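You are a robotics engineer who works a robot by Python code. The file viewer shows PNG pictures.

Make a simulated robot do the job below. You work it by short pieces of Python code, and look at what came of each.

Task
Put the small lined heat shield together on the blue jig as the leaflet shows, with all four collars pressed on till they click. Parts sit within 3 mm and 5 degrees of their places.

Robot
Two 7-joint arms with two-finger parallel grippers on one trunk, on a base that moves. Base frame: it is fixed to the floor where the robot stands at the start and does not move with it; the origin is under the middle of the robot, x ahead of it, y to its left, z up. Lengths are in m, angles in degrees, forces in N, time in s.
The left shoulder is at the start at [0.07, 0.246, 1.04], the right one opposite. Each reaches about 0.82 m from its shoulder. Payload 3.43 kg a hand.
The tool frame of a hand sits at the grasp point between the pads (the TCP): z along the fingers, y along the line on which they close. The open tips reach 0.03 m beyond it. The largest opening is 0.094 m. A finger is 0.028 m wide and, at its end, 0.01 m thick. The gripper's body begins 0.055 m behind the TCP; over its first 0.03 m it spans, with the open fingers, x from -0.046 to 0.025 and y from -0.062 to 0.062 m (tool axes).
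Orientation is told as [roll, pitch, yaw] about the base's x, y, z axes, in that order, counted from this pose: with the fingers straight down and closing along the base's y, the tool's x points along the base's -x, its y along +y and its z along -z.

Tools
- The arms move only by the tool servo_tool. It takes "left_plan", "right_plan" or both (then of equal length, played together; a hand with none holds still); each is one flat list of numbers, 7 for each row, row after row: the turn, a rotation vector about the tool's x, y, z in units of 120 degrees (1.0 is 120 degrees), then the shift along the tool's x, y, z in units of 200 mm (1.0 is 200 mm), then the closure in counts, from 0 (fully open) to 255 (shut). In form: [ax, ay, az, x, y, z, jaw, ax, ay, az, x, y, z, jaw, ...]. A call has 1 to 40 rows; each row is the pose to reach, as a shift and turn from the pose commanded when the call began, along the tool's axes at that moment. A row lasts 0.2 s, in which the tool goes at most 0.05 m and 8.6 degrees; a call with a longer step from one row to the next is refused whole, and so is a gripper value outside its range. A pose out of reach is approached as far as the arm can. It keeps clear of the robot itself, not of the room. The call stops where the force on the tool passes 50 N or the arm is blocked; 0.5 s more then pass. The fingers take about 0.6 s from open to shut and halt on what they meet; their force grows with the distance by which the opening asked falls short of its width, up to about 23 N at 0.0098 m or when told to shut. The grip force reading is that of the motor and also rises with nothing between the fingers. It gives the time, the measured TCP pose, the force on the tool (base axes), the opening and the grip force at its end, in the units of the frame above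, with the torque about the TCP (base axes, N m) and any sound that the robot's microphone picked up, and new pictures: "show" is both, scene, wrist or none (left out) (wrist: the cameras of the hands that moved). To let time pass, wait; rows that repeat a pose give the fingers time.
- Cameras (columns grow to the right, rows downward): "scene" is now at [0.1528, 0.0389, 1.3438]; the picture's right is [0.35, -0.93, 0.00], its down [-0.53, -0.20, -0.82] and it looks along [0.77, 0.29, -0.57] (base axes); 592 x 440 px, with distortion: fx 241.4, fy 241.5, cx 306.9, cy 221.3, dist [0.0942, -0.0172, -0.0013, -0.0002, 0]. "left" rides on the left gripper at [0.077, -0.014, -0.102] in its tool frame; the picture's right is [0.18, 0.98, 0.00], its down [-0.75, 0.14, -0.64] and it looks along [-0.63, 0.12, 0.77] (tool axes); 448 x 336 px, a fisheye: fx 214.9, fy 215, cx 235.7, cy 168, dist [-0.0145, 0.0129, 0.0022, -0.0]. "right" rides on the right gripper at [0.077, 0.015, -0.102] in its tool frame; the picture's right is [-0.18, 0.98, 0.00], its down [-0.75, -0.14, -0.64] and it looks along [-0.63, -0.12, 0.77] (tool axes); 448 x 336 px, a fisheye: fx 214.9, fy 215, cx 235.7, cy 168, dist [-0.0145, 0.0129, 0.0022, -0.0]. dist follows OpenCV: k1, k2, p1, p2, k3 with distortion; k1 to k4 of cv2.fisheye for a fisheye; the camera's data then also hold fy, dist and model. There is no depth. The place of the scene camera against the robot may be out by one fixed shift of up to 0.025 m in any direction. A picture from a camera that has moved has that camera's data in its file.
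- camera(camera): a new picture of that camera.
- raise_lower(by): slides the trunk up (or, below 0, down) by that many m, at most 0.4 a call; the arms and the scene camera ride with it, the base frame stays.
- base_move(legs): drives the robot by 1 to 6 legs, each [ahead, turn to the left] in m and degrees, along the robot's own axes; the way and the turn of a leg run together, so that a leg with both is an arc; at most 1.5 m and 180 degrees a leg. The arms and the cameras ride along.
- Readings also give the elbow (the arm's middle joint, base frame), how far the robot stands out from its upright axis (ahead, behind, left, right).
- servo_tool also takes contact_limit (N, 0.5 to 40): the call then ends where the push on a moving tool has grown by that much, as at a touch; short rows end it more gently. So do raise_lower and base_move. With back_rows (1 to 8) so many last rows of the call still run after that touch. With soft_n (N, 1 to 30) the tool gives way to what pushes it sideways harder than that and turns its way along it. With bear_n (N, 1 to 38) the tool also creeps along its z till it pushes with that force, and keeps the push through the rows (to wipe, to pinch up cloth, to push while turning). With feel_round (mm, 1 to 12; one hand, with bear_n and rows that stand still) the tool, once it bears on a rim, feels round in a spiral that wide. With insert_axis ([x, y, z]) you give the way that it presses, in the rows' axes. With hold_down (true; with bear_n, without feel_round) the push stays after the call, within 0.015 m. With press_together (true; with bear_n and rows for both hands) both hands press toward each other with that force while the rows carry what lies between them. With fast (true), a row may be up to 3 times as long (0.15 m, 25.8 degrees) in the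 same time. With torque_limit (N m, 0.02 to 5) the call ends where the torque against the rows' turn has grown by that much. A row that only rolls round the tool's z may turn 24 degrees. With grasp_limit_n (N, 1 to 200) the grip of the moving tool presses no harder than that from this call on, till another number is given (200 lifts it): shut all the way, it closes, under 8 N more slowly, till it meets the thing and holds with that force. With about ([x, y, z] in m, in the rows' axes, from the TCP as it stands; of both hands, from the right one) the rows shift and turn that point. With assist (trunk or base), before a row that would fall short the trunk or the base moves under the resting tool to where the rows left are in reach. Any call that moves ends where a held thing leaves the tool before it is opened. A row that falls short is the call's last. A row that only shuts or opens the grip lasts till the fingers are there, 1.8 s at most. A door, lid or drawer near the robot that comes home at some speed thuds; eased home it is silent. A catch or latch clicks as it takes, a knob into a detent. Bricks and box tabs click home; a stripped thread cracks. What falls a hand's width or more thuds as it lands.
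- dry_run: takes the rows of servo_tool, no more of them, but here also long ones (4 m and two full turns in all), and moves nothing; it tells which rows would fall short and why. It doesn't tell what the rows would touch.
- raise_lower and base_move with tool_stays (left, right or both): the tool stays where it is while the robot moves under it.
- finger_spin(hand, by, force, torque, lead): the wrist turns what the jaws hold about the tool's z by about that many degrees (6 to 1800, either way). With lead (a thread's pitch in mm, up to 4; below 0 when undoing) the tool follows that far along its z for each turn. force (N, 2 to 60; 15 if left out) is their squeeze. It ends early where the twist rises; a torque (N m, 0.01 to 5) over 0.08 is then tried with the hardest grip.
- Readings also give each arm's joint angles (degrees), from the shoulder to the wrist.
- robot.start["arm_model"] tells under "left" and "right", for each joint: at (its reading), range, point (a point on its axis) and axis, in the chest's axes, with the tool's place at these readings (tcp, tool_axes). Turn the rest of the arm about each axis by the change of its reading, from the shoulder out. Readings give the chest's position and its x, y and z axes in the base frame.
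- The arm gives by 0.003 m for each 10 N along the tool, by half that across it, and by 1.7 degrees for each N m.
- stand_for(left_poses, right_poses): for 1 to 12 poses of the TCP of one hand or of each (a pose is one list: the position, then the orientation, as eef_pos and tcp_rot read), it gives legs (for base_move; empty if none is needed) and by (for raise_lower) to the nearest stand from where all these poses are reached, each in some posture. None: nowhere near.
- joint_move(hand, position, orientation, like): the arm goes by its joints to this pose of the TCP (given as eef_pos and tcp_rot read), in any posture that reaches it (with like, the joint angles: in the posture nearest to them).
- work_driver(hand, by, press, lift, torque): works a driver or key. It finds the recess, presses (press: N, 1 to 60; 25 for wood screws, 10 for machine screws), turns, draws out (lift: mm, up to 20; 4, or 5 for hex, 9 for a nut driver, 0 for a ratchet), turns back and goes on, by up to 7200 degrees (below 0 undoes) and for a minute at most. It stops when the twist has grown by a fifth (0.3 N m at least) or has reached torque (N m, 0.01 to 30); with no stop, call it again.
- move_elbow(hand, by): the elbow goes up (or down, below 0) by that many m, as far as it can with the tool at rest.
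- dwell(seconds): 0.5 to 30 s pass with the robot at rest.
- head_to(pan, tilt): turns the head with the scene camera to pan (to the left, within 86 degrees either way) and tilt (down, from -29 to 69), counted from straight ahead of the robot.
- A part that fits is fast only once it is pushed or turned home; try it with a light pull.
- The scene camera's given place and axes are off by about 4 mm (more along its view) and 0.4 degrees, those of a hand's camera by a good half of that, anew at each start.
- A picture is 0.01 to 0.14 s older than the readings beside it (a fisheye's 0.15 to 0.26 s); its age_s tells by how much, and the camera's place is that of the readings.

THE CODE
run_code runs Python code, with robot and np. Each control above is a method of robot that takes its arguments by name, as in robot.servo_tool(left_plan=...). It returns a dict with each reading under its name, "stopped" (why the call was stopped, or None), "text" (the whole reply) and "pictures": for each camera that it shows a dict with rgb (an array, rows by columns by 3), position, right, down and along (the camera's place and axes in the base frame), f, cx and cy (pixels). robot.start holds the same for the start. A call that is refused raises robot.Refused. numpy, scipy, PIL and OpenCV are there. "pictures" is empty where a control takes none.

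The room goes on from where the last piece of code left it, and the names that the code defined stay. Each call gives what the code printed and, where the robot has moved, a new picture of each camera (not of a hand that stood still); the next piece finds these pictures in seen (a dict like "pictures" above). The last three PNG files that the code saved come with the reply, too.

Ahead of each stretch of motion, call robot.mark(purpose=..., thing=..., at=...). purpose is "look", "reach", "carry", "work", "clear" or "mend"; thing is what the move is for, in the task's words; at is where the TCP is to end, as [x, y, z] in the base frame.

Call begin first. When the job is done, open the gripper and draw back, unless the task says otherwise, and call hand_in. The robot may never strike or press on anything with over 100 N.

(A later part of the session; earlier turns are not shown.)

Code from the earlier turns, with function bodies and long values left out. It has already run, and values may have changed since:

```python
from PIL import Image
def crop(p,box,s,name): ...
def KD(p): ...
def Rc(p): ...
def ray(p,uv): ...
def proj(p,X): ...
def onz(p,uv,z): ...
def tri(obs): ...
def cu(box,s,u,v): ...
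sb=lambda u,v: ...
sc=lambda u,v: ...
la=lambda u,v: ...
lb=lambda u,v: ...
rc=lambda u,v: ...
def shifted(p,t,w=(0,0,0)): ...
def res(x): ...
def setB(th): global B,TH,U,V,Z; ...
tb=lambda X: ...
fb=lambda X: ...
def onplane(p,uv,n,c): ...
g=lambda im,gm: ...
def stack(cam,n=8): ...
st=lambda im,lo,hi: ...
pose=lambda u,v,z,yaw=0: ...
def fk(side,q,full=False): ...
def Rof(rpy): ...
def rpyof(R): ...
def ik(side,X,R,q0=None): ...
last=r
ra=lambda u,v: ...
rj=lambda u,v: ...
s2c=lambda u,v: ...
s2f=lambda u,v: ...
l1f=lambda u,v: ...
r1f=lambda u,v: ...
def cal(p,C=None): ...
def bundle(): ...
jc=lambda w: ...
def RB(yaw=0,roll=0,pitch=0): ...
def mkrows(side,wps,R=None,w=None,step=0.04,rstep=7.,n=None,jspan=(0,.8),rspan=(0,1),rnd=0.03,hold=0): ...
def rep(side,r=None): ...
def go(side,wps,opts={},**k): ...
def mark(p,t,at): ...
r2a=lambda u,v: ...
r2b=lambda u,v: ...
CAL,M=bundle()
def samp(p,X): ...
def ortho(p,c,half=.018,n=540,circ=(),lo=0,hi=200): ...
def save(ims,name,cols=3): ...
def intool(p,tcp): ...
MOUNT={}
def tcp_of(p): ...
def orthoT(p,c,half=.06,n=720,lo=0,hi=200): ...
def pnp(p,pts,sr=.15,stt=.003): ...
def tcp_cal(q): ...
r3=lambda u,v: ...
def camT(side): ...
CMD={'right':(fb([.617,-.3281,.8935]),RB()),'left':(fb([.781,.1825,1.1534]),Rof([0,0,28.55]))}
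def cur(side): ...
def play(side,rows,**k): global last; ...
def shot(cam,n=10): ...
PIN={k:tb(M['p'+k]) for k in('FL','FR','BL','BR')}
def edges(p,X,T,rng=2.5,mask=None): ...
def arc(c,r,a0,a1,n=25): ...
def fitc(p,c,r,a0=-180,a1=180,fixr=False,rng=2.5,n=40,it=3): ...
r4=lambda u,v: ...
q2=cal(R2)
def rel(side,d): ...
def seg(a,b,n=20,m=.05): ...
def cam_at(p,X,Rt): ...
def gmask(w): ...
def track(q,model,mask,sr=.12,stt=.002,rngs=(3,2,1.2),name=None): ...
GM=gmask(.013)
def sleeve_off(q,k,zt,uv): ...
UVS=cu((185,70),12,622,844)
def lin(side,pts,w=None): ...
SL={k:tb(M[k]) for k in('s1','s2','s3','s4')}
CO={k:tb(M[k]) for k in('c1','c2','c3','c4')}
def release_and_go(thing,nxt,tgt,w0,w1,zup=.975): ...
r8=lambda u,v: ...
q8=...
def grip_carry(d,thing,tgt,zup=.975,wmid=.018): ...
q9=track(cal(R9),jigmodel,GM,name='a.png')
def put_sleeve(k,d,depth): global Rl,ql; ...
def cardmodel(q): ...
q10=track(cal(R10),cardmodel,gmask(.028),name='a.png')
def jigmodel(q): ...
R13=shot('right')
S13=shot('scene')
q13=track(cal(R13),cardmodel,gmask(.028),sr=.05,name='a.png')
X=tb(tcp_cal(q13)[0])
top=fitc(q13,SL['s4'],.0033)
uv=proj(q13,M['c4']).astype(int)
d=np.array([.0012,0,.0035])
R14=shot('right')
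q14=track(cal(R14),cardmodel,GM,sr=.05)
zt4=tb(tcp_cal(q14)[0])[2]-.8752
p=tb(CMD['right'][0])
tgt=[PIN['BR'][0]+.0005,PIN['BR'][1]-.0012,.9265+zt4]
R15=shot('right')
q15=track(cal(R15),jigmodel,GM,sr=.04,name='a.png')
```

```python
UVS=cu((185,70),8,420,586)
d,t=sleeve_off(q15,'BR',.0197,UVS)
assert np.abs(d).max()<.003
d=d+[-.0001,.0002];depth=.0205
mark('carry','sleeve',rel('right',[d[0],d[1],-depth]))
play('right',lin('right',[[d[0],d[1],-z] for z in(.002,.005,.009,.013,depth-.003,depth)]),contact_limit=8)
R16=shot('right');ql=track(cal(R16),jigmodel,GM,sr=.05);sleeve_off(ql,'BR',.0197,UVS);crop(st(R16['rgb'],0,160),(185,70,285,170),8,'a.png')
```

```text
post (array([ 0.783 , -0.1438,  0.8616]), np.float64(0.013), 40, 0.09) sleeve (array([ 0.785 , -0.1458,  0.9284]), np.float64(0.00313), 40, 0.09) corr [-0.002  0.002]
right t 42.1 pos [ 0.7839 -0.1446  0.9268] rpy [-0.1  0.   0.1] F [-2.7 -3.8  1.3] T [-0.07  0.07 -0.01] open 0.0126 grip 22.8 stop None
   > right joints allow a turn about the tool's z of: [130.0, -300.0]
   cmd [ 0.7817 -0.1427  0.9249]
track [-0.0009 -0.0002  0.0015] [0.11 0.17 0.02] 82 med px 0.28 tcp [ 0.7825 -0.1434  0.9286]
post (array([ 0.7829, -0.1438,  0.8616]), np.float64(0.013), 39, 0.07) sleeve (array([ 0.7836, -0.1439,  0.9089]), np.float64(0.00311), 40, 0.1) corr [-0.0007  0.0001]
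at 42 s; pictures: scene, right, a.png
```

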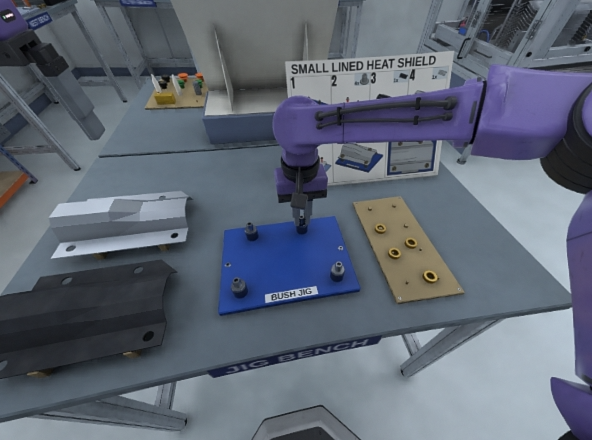

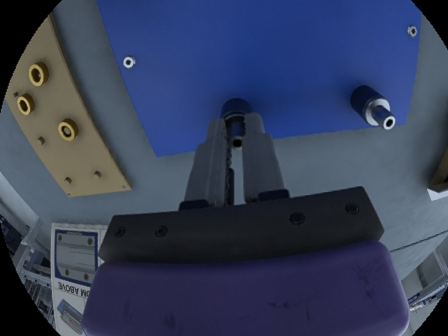

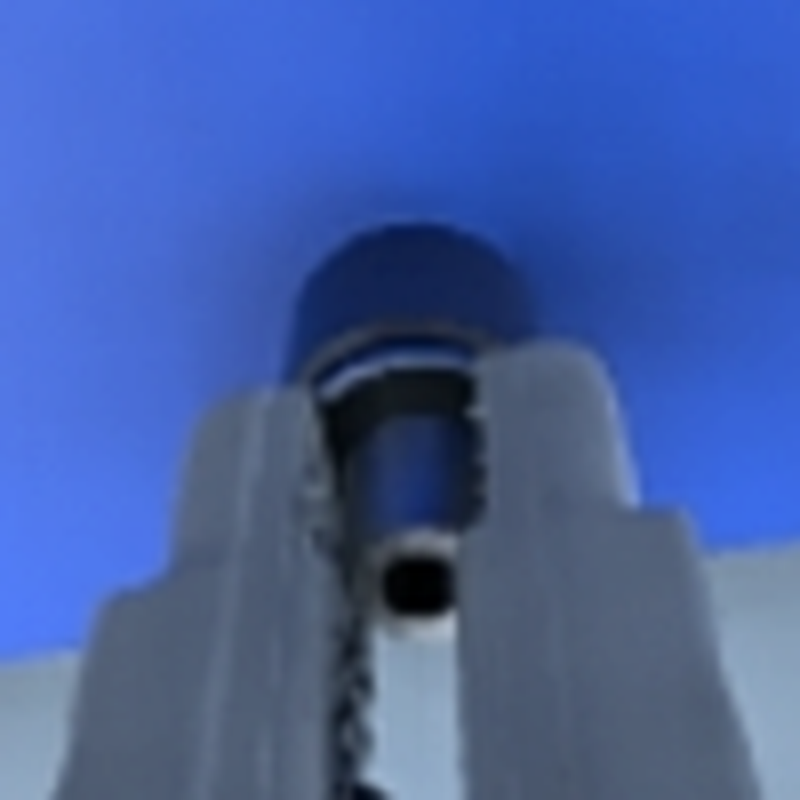

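```python
f4=lambda u,v:cu((0,0),4,u,v)
PEG={}
for n,o in {'a':[(q8,r8(890,185)),(q9,f4(408,413))],'b':[(q8,r8(367,259)),(q2,cu((160,60),10,84,640))],'c':[(q8,r8(481,697)),(q10,f4(751,186)),(q9,f4(362,659)),(q15,f4(102,352))],'d':[(q8,r8(896,639)),(q10,f4(1180,117)),(q15,f4(205,269))],'e':[(q13,f4(586,306)),(q15,f4(197,528))],'f':[(q13,f4(980,213)),(q10,f4(1209,513)),(q15,f4(307,484))]}.items():
    X,r=tri(o);PEG[n]=tb(X);print(n,PEG[n],r.round(1))
for n,o in {'c1':[(q8,r8(500,266)),(q9,f4(289,477))],'c2':[(q8,r8(880,633)),(q9,f4(494,626)),(q10,f4(1160,105)),(q15,f4(194,268))],'c3':[(q8,r8(590,778)),(q9,f4(414,699)),(q10,f4(866,277)),(q15,f4(140,388))],'c4':[(q10,f4(1211,516)),(q13,f4(982,215)),(q15,f4(306,484)),(q9,f4(603,794))]}.items():
    X,r=tri(o);print(n,tb(X),CO[n],r.round(1))
print('sleeve top FL',tb(onplane(q9,f4(1750,431),V,PIN['FL'][1])),'BL',tb(onplane(q15,f4(1517,437),V,PIN['BL'][1])))
m=gmask(.038)
for t in ([.685,-.3315,.975],[.685,-.3315,1.0],[.757,-.3284,.975],[.757,-.3284,1.0]):
    q=cam_at(R15,fb(t),RB())
    print(t,[(k,proj(q,fb([c[0],c[1],.908])).round(0),m[tuple(np.clip(proj(q,fb([c[0],c[1],.908])).round().astype(int)[::-1],0,[335,447]))]) for k,c in PIN.items()])
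for n in M:
    if n[:2] in('li','sh'): print(n,tb(M[n]))
rows=mkrows('left',[[.663,.264,1.02],[.663,.264,.972]],R=RB(-90));print(len(rows),robot.dry_run(left_plan=[float(x) for x in rows.ravel()])['text'])
```

```text
a [ 0.6176 -0.3273  0.86  ] [-0.  -0.1  0.   0.1]
b [ 0.6174 -0.3928  0.8607] [ 0.3  0.2 -0.5 -0.3]
c [ 0.6871 -0.3932  0.8603] [ 0.2 -0.3  0.   0.7 -0.1 -0.2 -0.7 -0.8]
d [ 0.6866 -0.3287  0.8619] [-0.2  0.5  0.  -0.3  0.3 -0.2]
e [ 0.7565 -0.3945  0.8578] [ 0.1  0.2 -0.3 -0.4]
f [ 0.7563 -0.3286  0.8619] [ 0.3  0.3 -0.2  0.2 -0.4 -0.9]
c1 [ 0.621  -0.3769  0.8628] [ 0.6212 -0.3767  0.8628] [-0.  -0.1  0.1  0.1]
c2 [ 0.6845 -0.3317  0.8628] [ 0.6848 -0.3315  0.8627] [-0.3  0.6  0.  -0.1  0.1 -0.2  0.3 -0.4]
c3 [ 0.7049 -0.379   0.8627] [ 0.7054 -0.379   0.8628] [ 0.  -0.  -0.  -0.2  0.   0.4 -0.3 -0.6]
c4 [ 0.7564 -0.3284  0.8627] [ 0.7568 -0.3284  0.8628] [-0.2  0.2  0.2  0.2 -0.4 -0.5  0.1 -0.2]
sleeve top FL [ 0.6516 -0.0036  0.9065] BL [ 0.7829 -0.0289  0.9076]
[0.685, -0.3315, 0.975] [('FL', array([489.,  72.]), np.uint8(0)), ('FR', array([385.,  61.]), np.uint8(0)), ('BL', array([451., 157.]), np.uint8(0)), ('BR', array([397., 168.]), np.uint8(0))]
[0.685, -0.3315, 1.0] [('FL', array([475.,  66.]), np.uint8(0)), ('FR', array([371.,  55.]), np.uint8(0)), ('BL', array([441., 147.]), np.uint8(0)), ('BR', array([388., 156.]), np.uint8(0))]
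[0.757, -0.3284, 0.975] [('FL', array([499.,  16.]), np.uint8(0)), ('FR', array([382., -20.]), np.uint8(0)), ('BL', array([467., 114.]), np.uint8(0)), ('BR', array([411., 117.]), np.uint8(0))]
[0.757, -0.3284, 1.0] [('FL', array([482.,  13.]), np.uint8(0)), ('FR', array([366., -18.]), np.uint8(0)), ('BL', array([454., 105.]), np.uint8(0)), ('BR', array([398., 107.]), np.uint8(0))]
linFL [0.5974 0.3268 0.8759]
linFR [0.597  0.1369 0.876 ]
linBR [0.7289 0.1866 0.8759]
shFL [0.8075 0.3267 0.8756]
shFR [0.8068 0.1364 0.8753]
lin_c1 [0.5804 0.3494 0.8758]
lin_c2 [0.5797 0.1136 0.8756]
lin_c3 [0.71   0.1145 0.8758]
lin_c4 [0.7461 0.1504 0.8759]
sh_c1 [0.7884 0.3521 0.8754]
sh_c2 [0.7867 0.1103 0.8753]
shBR [0.9384 0.1855 0.8755]
linBL [0.7296 0.3019 0.8759]
18 every row is in reach
at 42 s; pictures: scene
```

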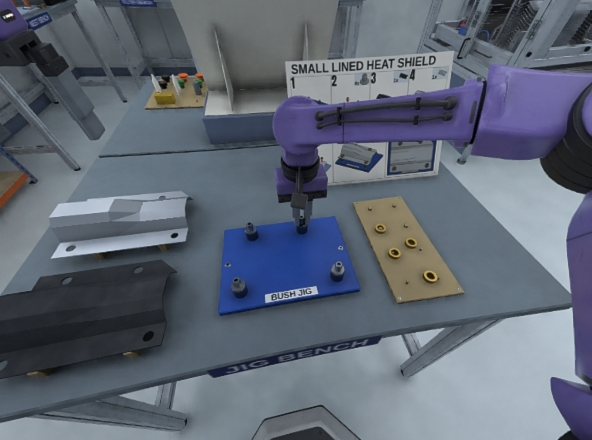

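```python
CO.update(c1=np.array([.621,-.3769,.8628]),c2=np.array([.6845,-.3317,.8628]),c3=np.array([.705,-.379,.8628]),c4=np.array([.7564,-.3284,.8628]))
CMD['right']=(fb([.782,-.144,.928]),RB());p=tb(CMD['right'][0]);tgt=[.685,-.331,.975]
mark('clear','sleeve',tgt);play('right',lin('right',[[0,0,0]],w=.028));go('right',[[p[0],p[1],.975],tgt],w=.036,rnd=.035)
tgt=[.663,.264,.972];mark('reach','liner',tgt);go('left',[[.663,.264,1.02],tgt],R=RB(-90))
print(last['left_joint angles'],last['chest position'])
L2=shot('left');R17=shot('right');S17=shot('scene');print(tb(L2['tcp'][0]),rpyof(B.T@L2['tcp'][1]))
crop(L2,(0,0,448,336),3,'a.png');crop(R17,(300,0,448,200),6,'b.png')
```

```text
right t 43.2 pos [ 0.7828 -0.1444  0.9269] rpy [-0.3  0.1  0.1] F [ 0.   0.1 -0.3] T [-0.03 -0.01  0.  ] open 0.0278 grip 0.0 stop None
   > left_mean force: [0.11, 0.22, -0.06]
   > right_mean force: [-0.28, -0.88, 0.24]
   > right joints allow a turn about the tool's z of: [130.0, -300.0]
   cmd [ 0.782 -0.144  0.928]
right t 45.4 pos [ 0.685  -0.3302  0.9735] rpy [0.1 0.  0.1] F [ 0.2 -0.3  1. ] T [ 0.   -0.01  0.  ] open 0.0371 grip 0.0 stop None
   > right joints allow a turn about the tool's z of: [110.0, -300.0]
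   cmd [ 0.685 -0.331  0.975]
left t 49.3 pos [0.6611 0.2637 0.9699] rpy [ -0.2  -0.1 -89.8] F [ 1.  -0.7 -0.1] T [ 0.02 -0.05  0.  ] open 0.094 grip 0.0 stop None
   > left joints allow a turn about the tool's z of: [170.0, -180.0]
   cmd [0.663 0.264 0.972]
[152.4, 77.1, 44.8, 121.9, -29.9, -120.9, -7.8] [0.2672, 0.0673, 1.0403]
[0.6607 0.2628 0.9709] [ -0.3634  -0.1322 -89.8383]
at 49 s; pictures: scene, right, left, a.png, b.png
```

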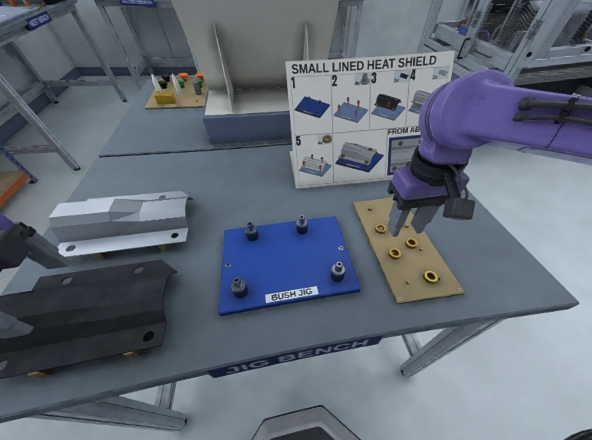

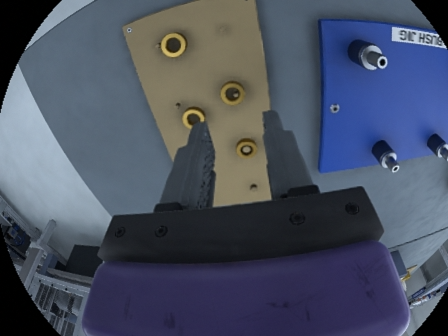

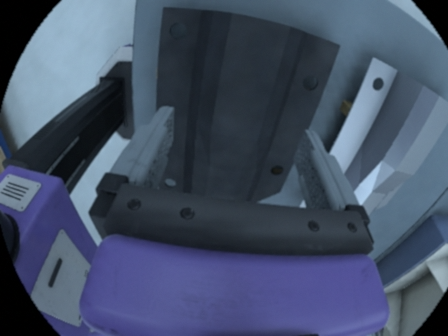

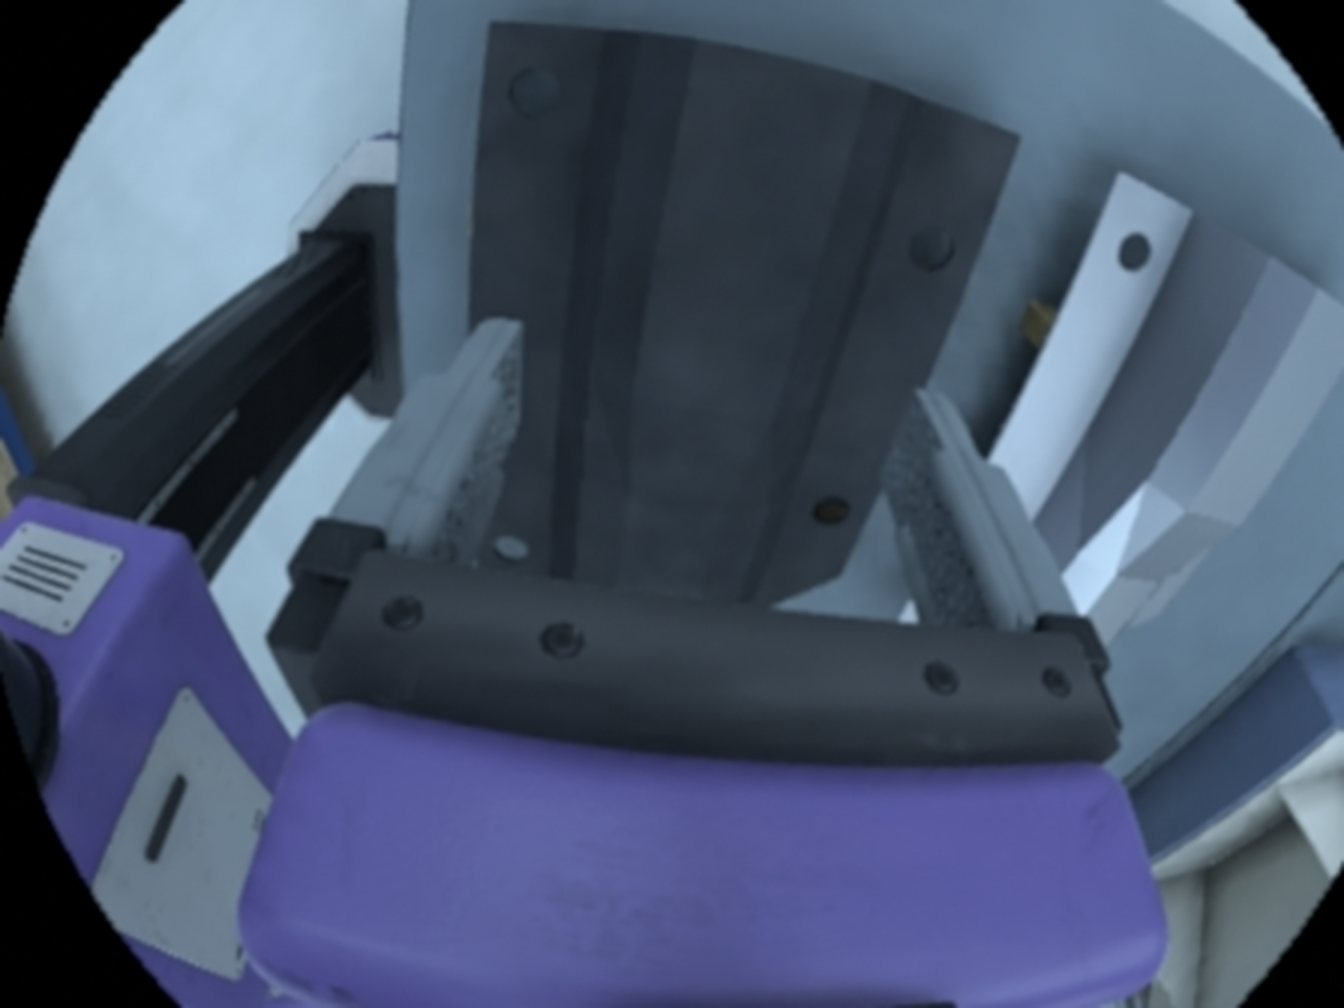

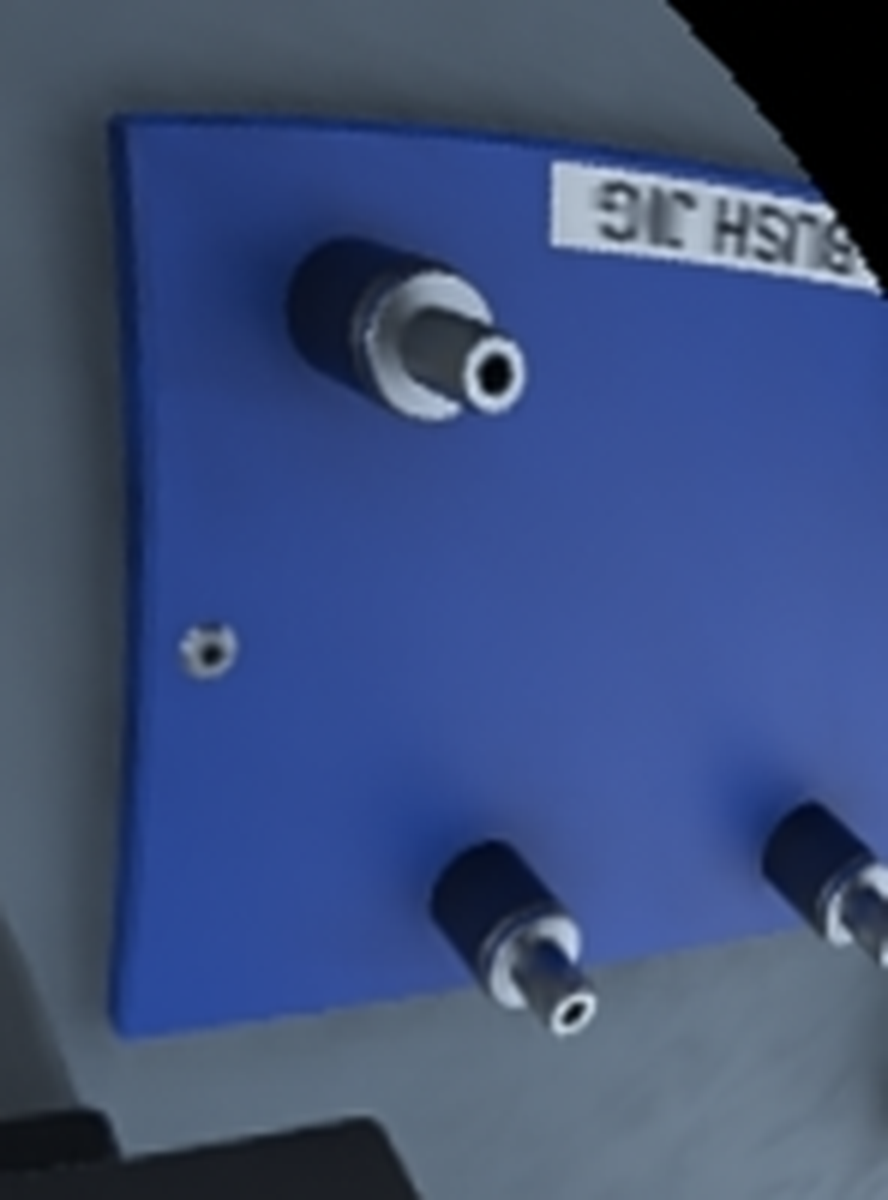

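```python
MOUNT['left']=(np.array([.0782,-.0161,-.0995]),MOUNT['left'][1]);L2['tcp']=tcp_of(L2)
f3=lambda u,v:cu((0,0),3,u,v)
ql2=pnp(L2,[(M['linFL'],f3(535,92)),(M['linBL'],f3(931,248)),(M['linBR'],f3(831,511)),(M['linFR'],f3(511,548)),(M['lin_c1'],f3(490,21)),(M['lin_c4'],f3(840,578)),(M['shFL'],f3(1134,251)),(M['sh_c1'],f3(1119,170))])
X,Rt=tcp_cal(ql2);print(tb(X),rpyof(B.T@Rt))
print(tb(onz(ql2,f3(1021,136),.8758)),tb(onz(ql2,f3(490,21),.8758)),'shield wall base',tb(onz(ql2,f3(1192,210),.8755)))
for uv in [(606,33),(641,36),(696,42),(872,80),(908,95),(922,101)]: print([tb(onz(ql2,f3(*uv),z))[:2] for z in(.8758,.9065,.921)])
save([orthoT(L2,[.014,0,.03],n=1440,hi=150)[400:860],ortho(ql2,[.663,.30,.8758],half=.09,n=1440,lo=25,hi=90).transpose(1,0,2)[250:1000].copy()][:1],'a.png',1)
Image.fromarray(ortho(ql2,[.663,.28,.8758],half=.09,n=1080,lo=25,hi=90)).save('b.png')
```

```text
pnp [0.0015 0.0041 0.0025] [0.2169 0.2354 0.4203] [-0.6  1.4 -0.2 -0.5 -0.6 -0.7  0.5  2.2 -0.5 -1.1  1.3 -3.  -0.5  0.5  1.1  0.5]
[0.6638 0.2673 0.9748] [ -0.5974   0.0862 -89.4179]
[0.7473 0.3485 0.8758] [0.5806 0.3491 0.8758] shield wall base [0.8262 0.3518 0.8755]
[array([0.6162, 0.3478]), array([0.621 , 0.3473]), array([0.6233, 0.3471])]
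[array([0.6265, 0.3482]), array([0.6297, 0.3476]), array([0.6313, 0.3474])]
[array([0.6425, 0.3489]), array([0.6433, 0.3482]), array([0.6437, 0.3479])]
[array([0.6953, 0.3497]), array([0.688 , 0.3489]), array([0.6846, 0.3485])]
[array([0.7072, 0.3484]), array([0.6982, 0.3479]), array([0.6939, 0.3476])]
[array([0.712, 0.348]), array([0.7022, 0.3475]), array([0.6976, 0.3472])]
at 49 s; pictures: a.png, b.png
```

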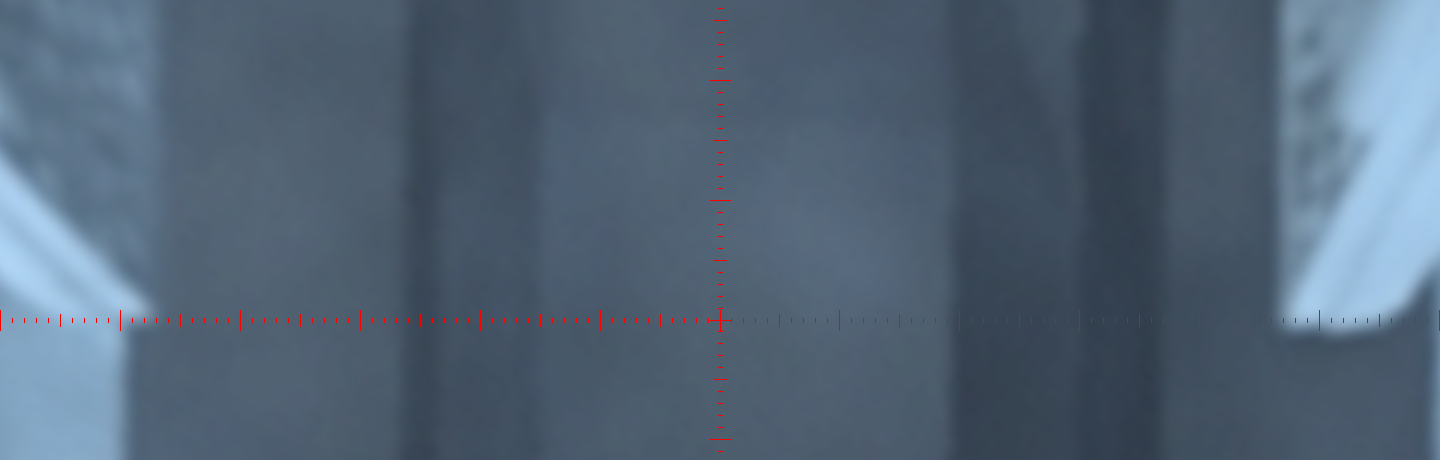

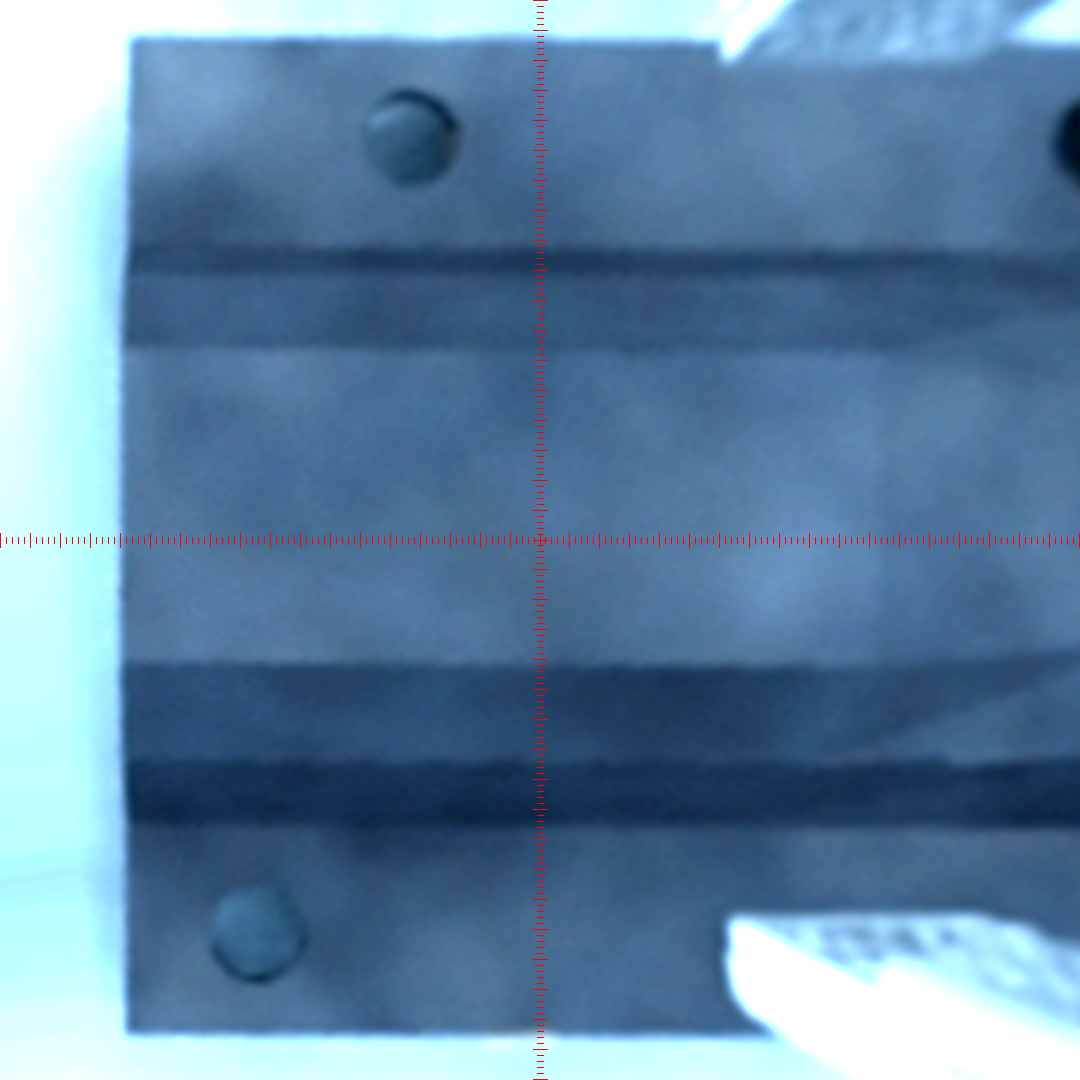

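```python
CMD['left']=(fb([.6637,.266,.972]),RB(-89.5))
tgt=[.6635,.264,.916];mark('reach','liner',tgt)
rows=mkrows('left',[tgt],R=RB(-90.1),n=5);cl=rows[-1].copy();cl[6]=jc(.06)
play('left',np.vstack([rows,cl]))
L3=shot('left');print(tb(L3['tcp'][0]),rpyof(B.T@L3['tcp'][1]));crop(st(L3['rgb'],10,150),(0,0,448,336),3,'a.png')
```

```text
left t 51.2 pos [0.6617 0.2618 0.9144] rpy [  0.   -0.1 -90.7] F [-0.4 -0.5  0.4] T [-0.   -0.02  0.  ] open 0.0883 grip 22.9 stop None
   > left joints allow a turn about the tool's z of: [160.0, -190.0]
   cmd [0.6635 0.264  0.916 ]
[0.662  0.2611 0.9177] [  0.0593  -0.1689 -90.8292]
at 51 s; pictures: scene, left, a.png
```

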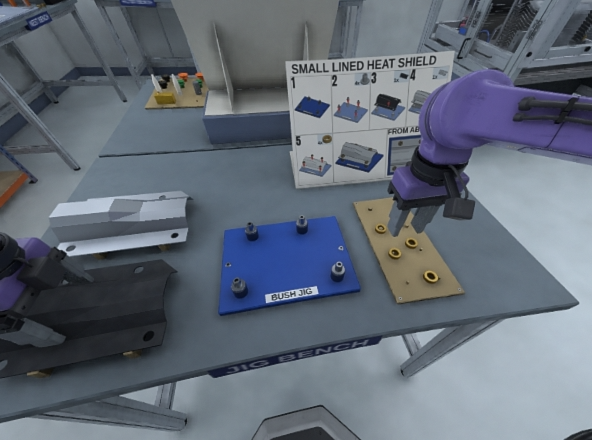

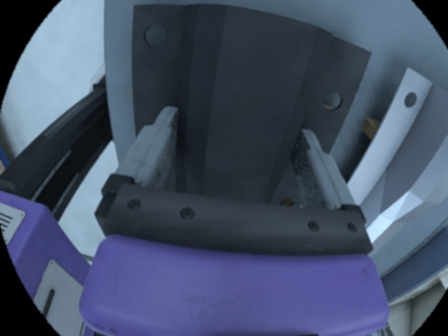

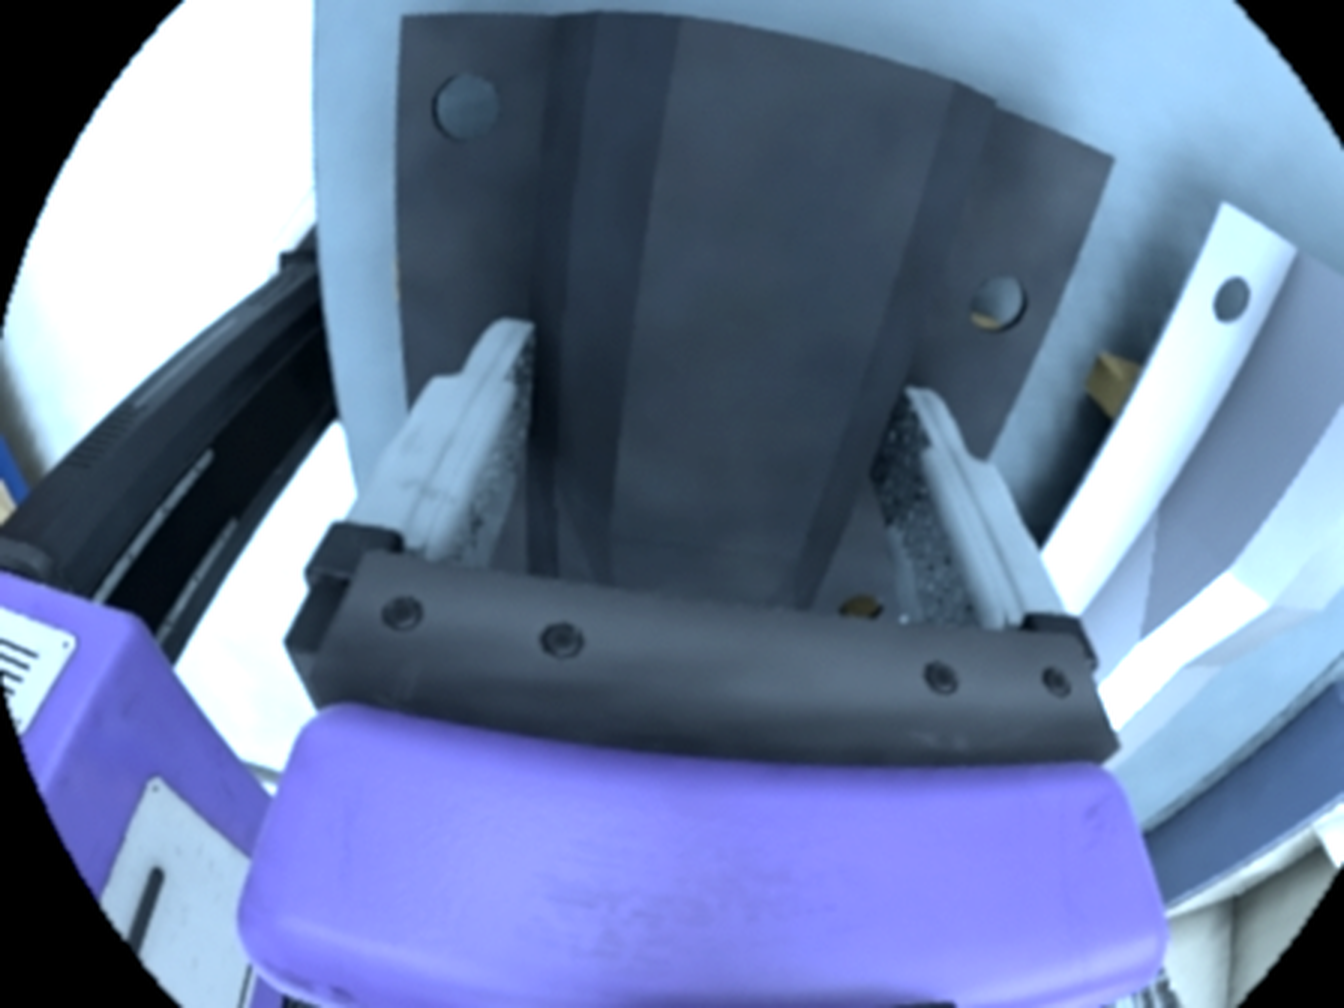

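```python
ql3=pnp(L3,[(M['linFL'],f3(466,106)),(M['linBL'],f3(999,304)),(M['linBR'],f3(860,608)),(M['lin_c1'],f3(402,15)),(fb([.7465,.3487,.8758]),f3(1116,158)),(M['shFL'],f3(1232,299)),(M['sh_c1'],f3(1225,201))])
X,Rt=tcp_cal(ql3);print(tb(X),rpyof(B.T@Rt))
tgt=rel('left',[0,0,.055]);mark('carry','liner',rel('left',[.054,-.3305,.045]));go('left',[tgt],n=5)
L4=shot('left');print(tb(L4['tcp'][0]),rpyof(B.T@L4['tcp'][1]));crop(st(L4['rgb'],10,150),(0,0,448,336),3,'a.png')
```

```text
pnp [ 0.0003  0.0043 -0.0004] [-0.0047 -0.0241  0.161 ] [ 0.1  3.1  0.5 -1.3  1.4 -0.2 -0.2 -2.5 -2.3 -2.1  0.   1.9  0.8  1.2]
[0.6626 0.2654 0.9174] [  0.0834  -0.1733 -90.6683]
left t 52.6 pos [0.6623 0.2615 0.9724] rpy [  0.   -0.1 -90.7] F [-0.4 -0.  -0.5] T [ 0.03  0.04 -0.01] open 0.0883 grip 23.5 stop None
   > left joints allow a turn about the tool's z of: [170.0, -190.0]
   cmd [0.6635 0.264  0.971 ]
[0.6639 0.2598 0.9735] [ -0.0198  -0.1253 -90.792 ]
at 53 s; pictures: scene, left, a.png
```

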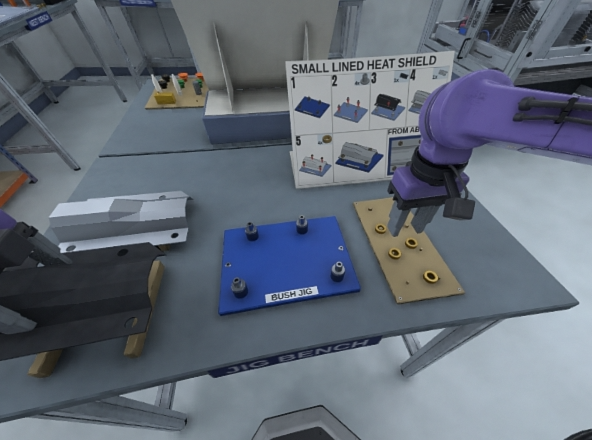

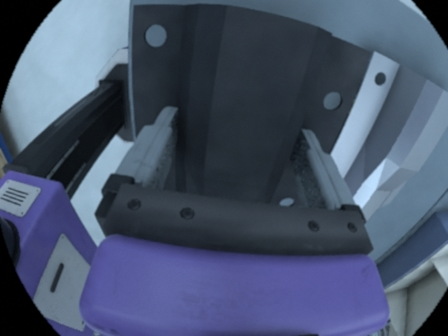

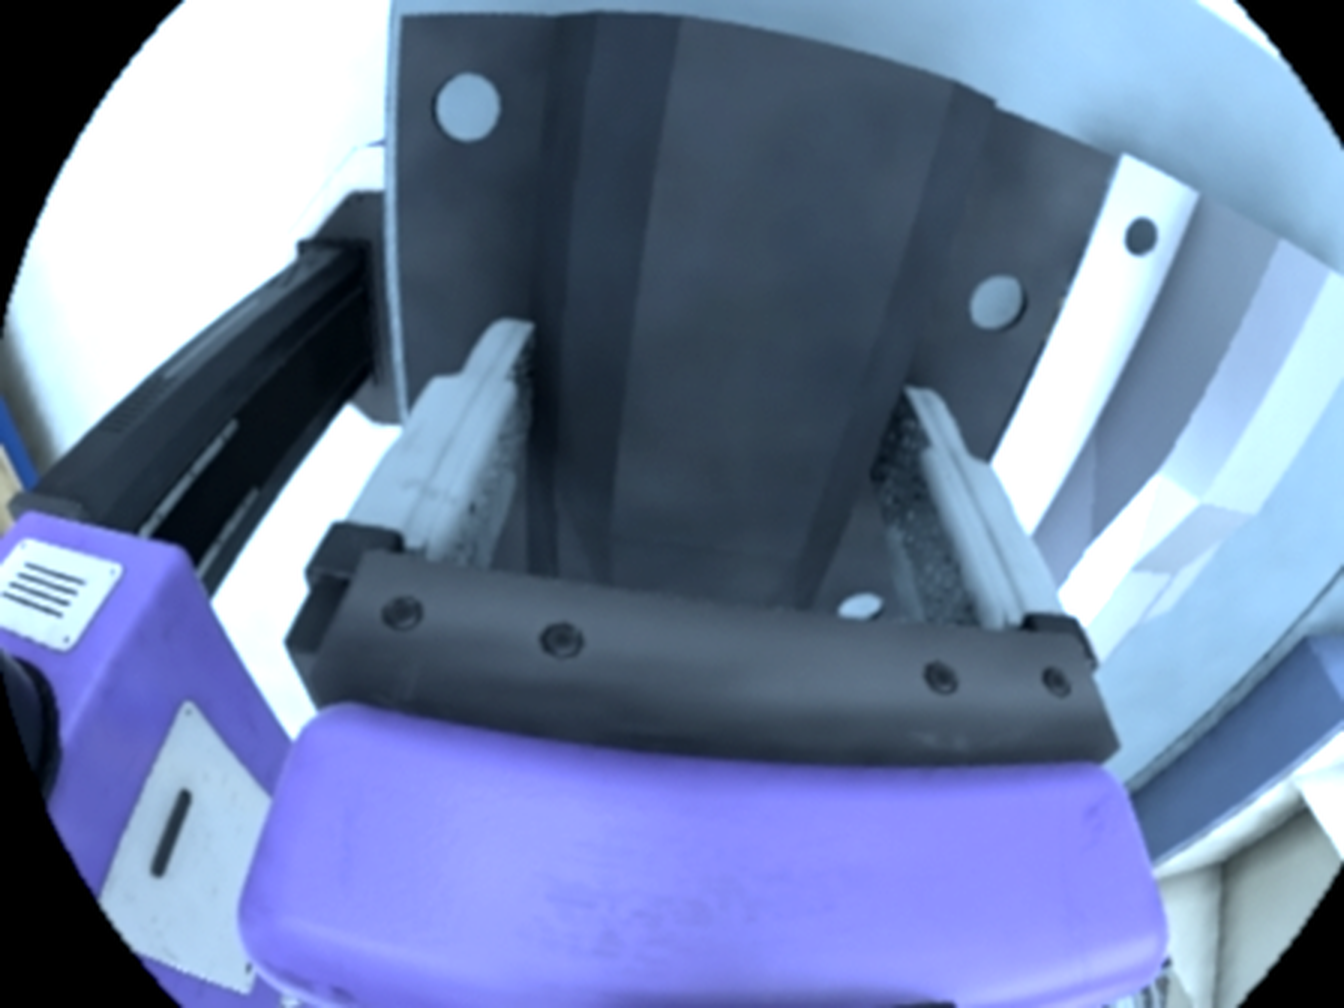

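```python
a=rel('left',[.0541,-.3304,0]);tgt=a-[0,0,.017];mark('carry','liner',tgt);go('left',[a,tgt],R=RB(-89.9),rnd=.015,step=.035)
L5=shot('left');R18=shot('right');S18=shot('scene');print(tb(L5['tcp'][0]),rpyof(B.T@L5['tcp'][1]))
crop(st(L5['rgb'],10,150),(0,0,448,240),3.5,'a.png');crop(st(R18['rgb'],0,160),(320,20,448,200),7,'b.png');crop(st(S18['rgb'],0,160),(190,190,380,320),7,'c.png')
```

```text
left t 55.9 pos [ 0.7149 -0.0702  0.9545] rpy [  0.2   0.  -90.2] F [-0.3 -0.3 -0.2] T [-0.04 -0.01  0.  ] open 0.0883 grip 22.6 stop None
   > left joints allow a turn about the tool's z of: [230.0, -180.0]
   cmd [ 0.7176 -0.0664  0.954 ]
[ 0.7147 -0.0711  0.957 ] [  0.0553   0.0035 -90.2847]
at 56 s; pictures: scene, left, a.png, b.png, c.png
```

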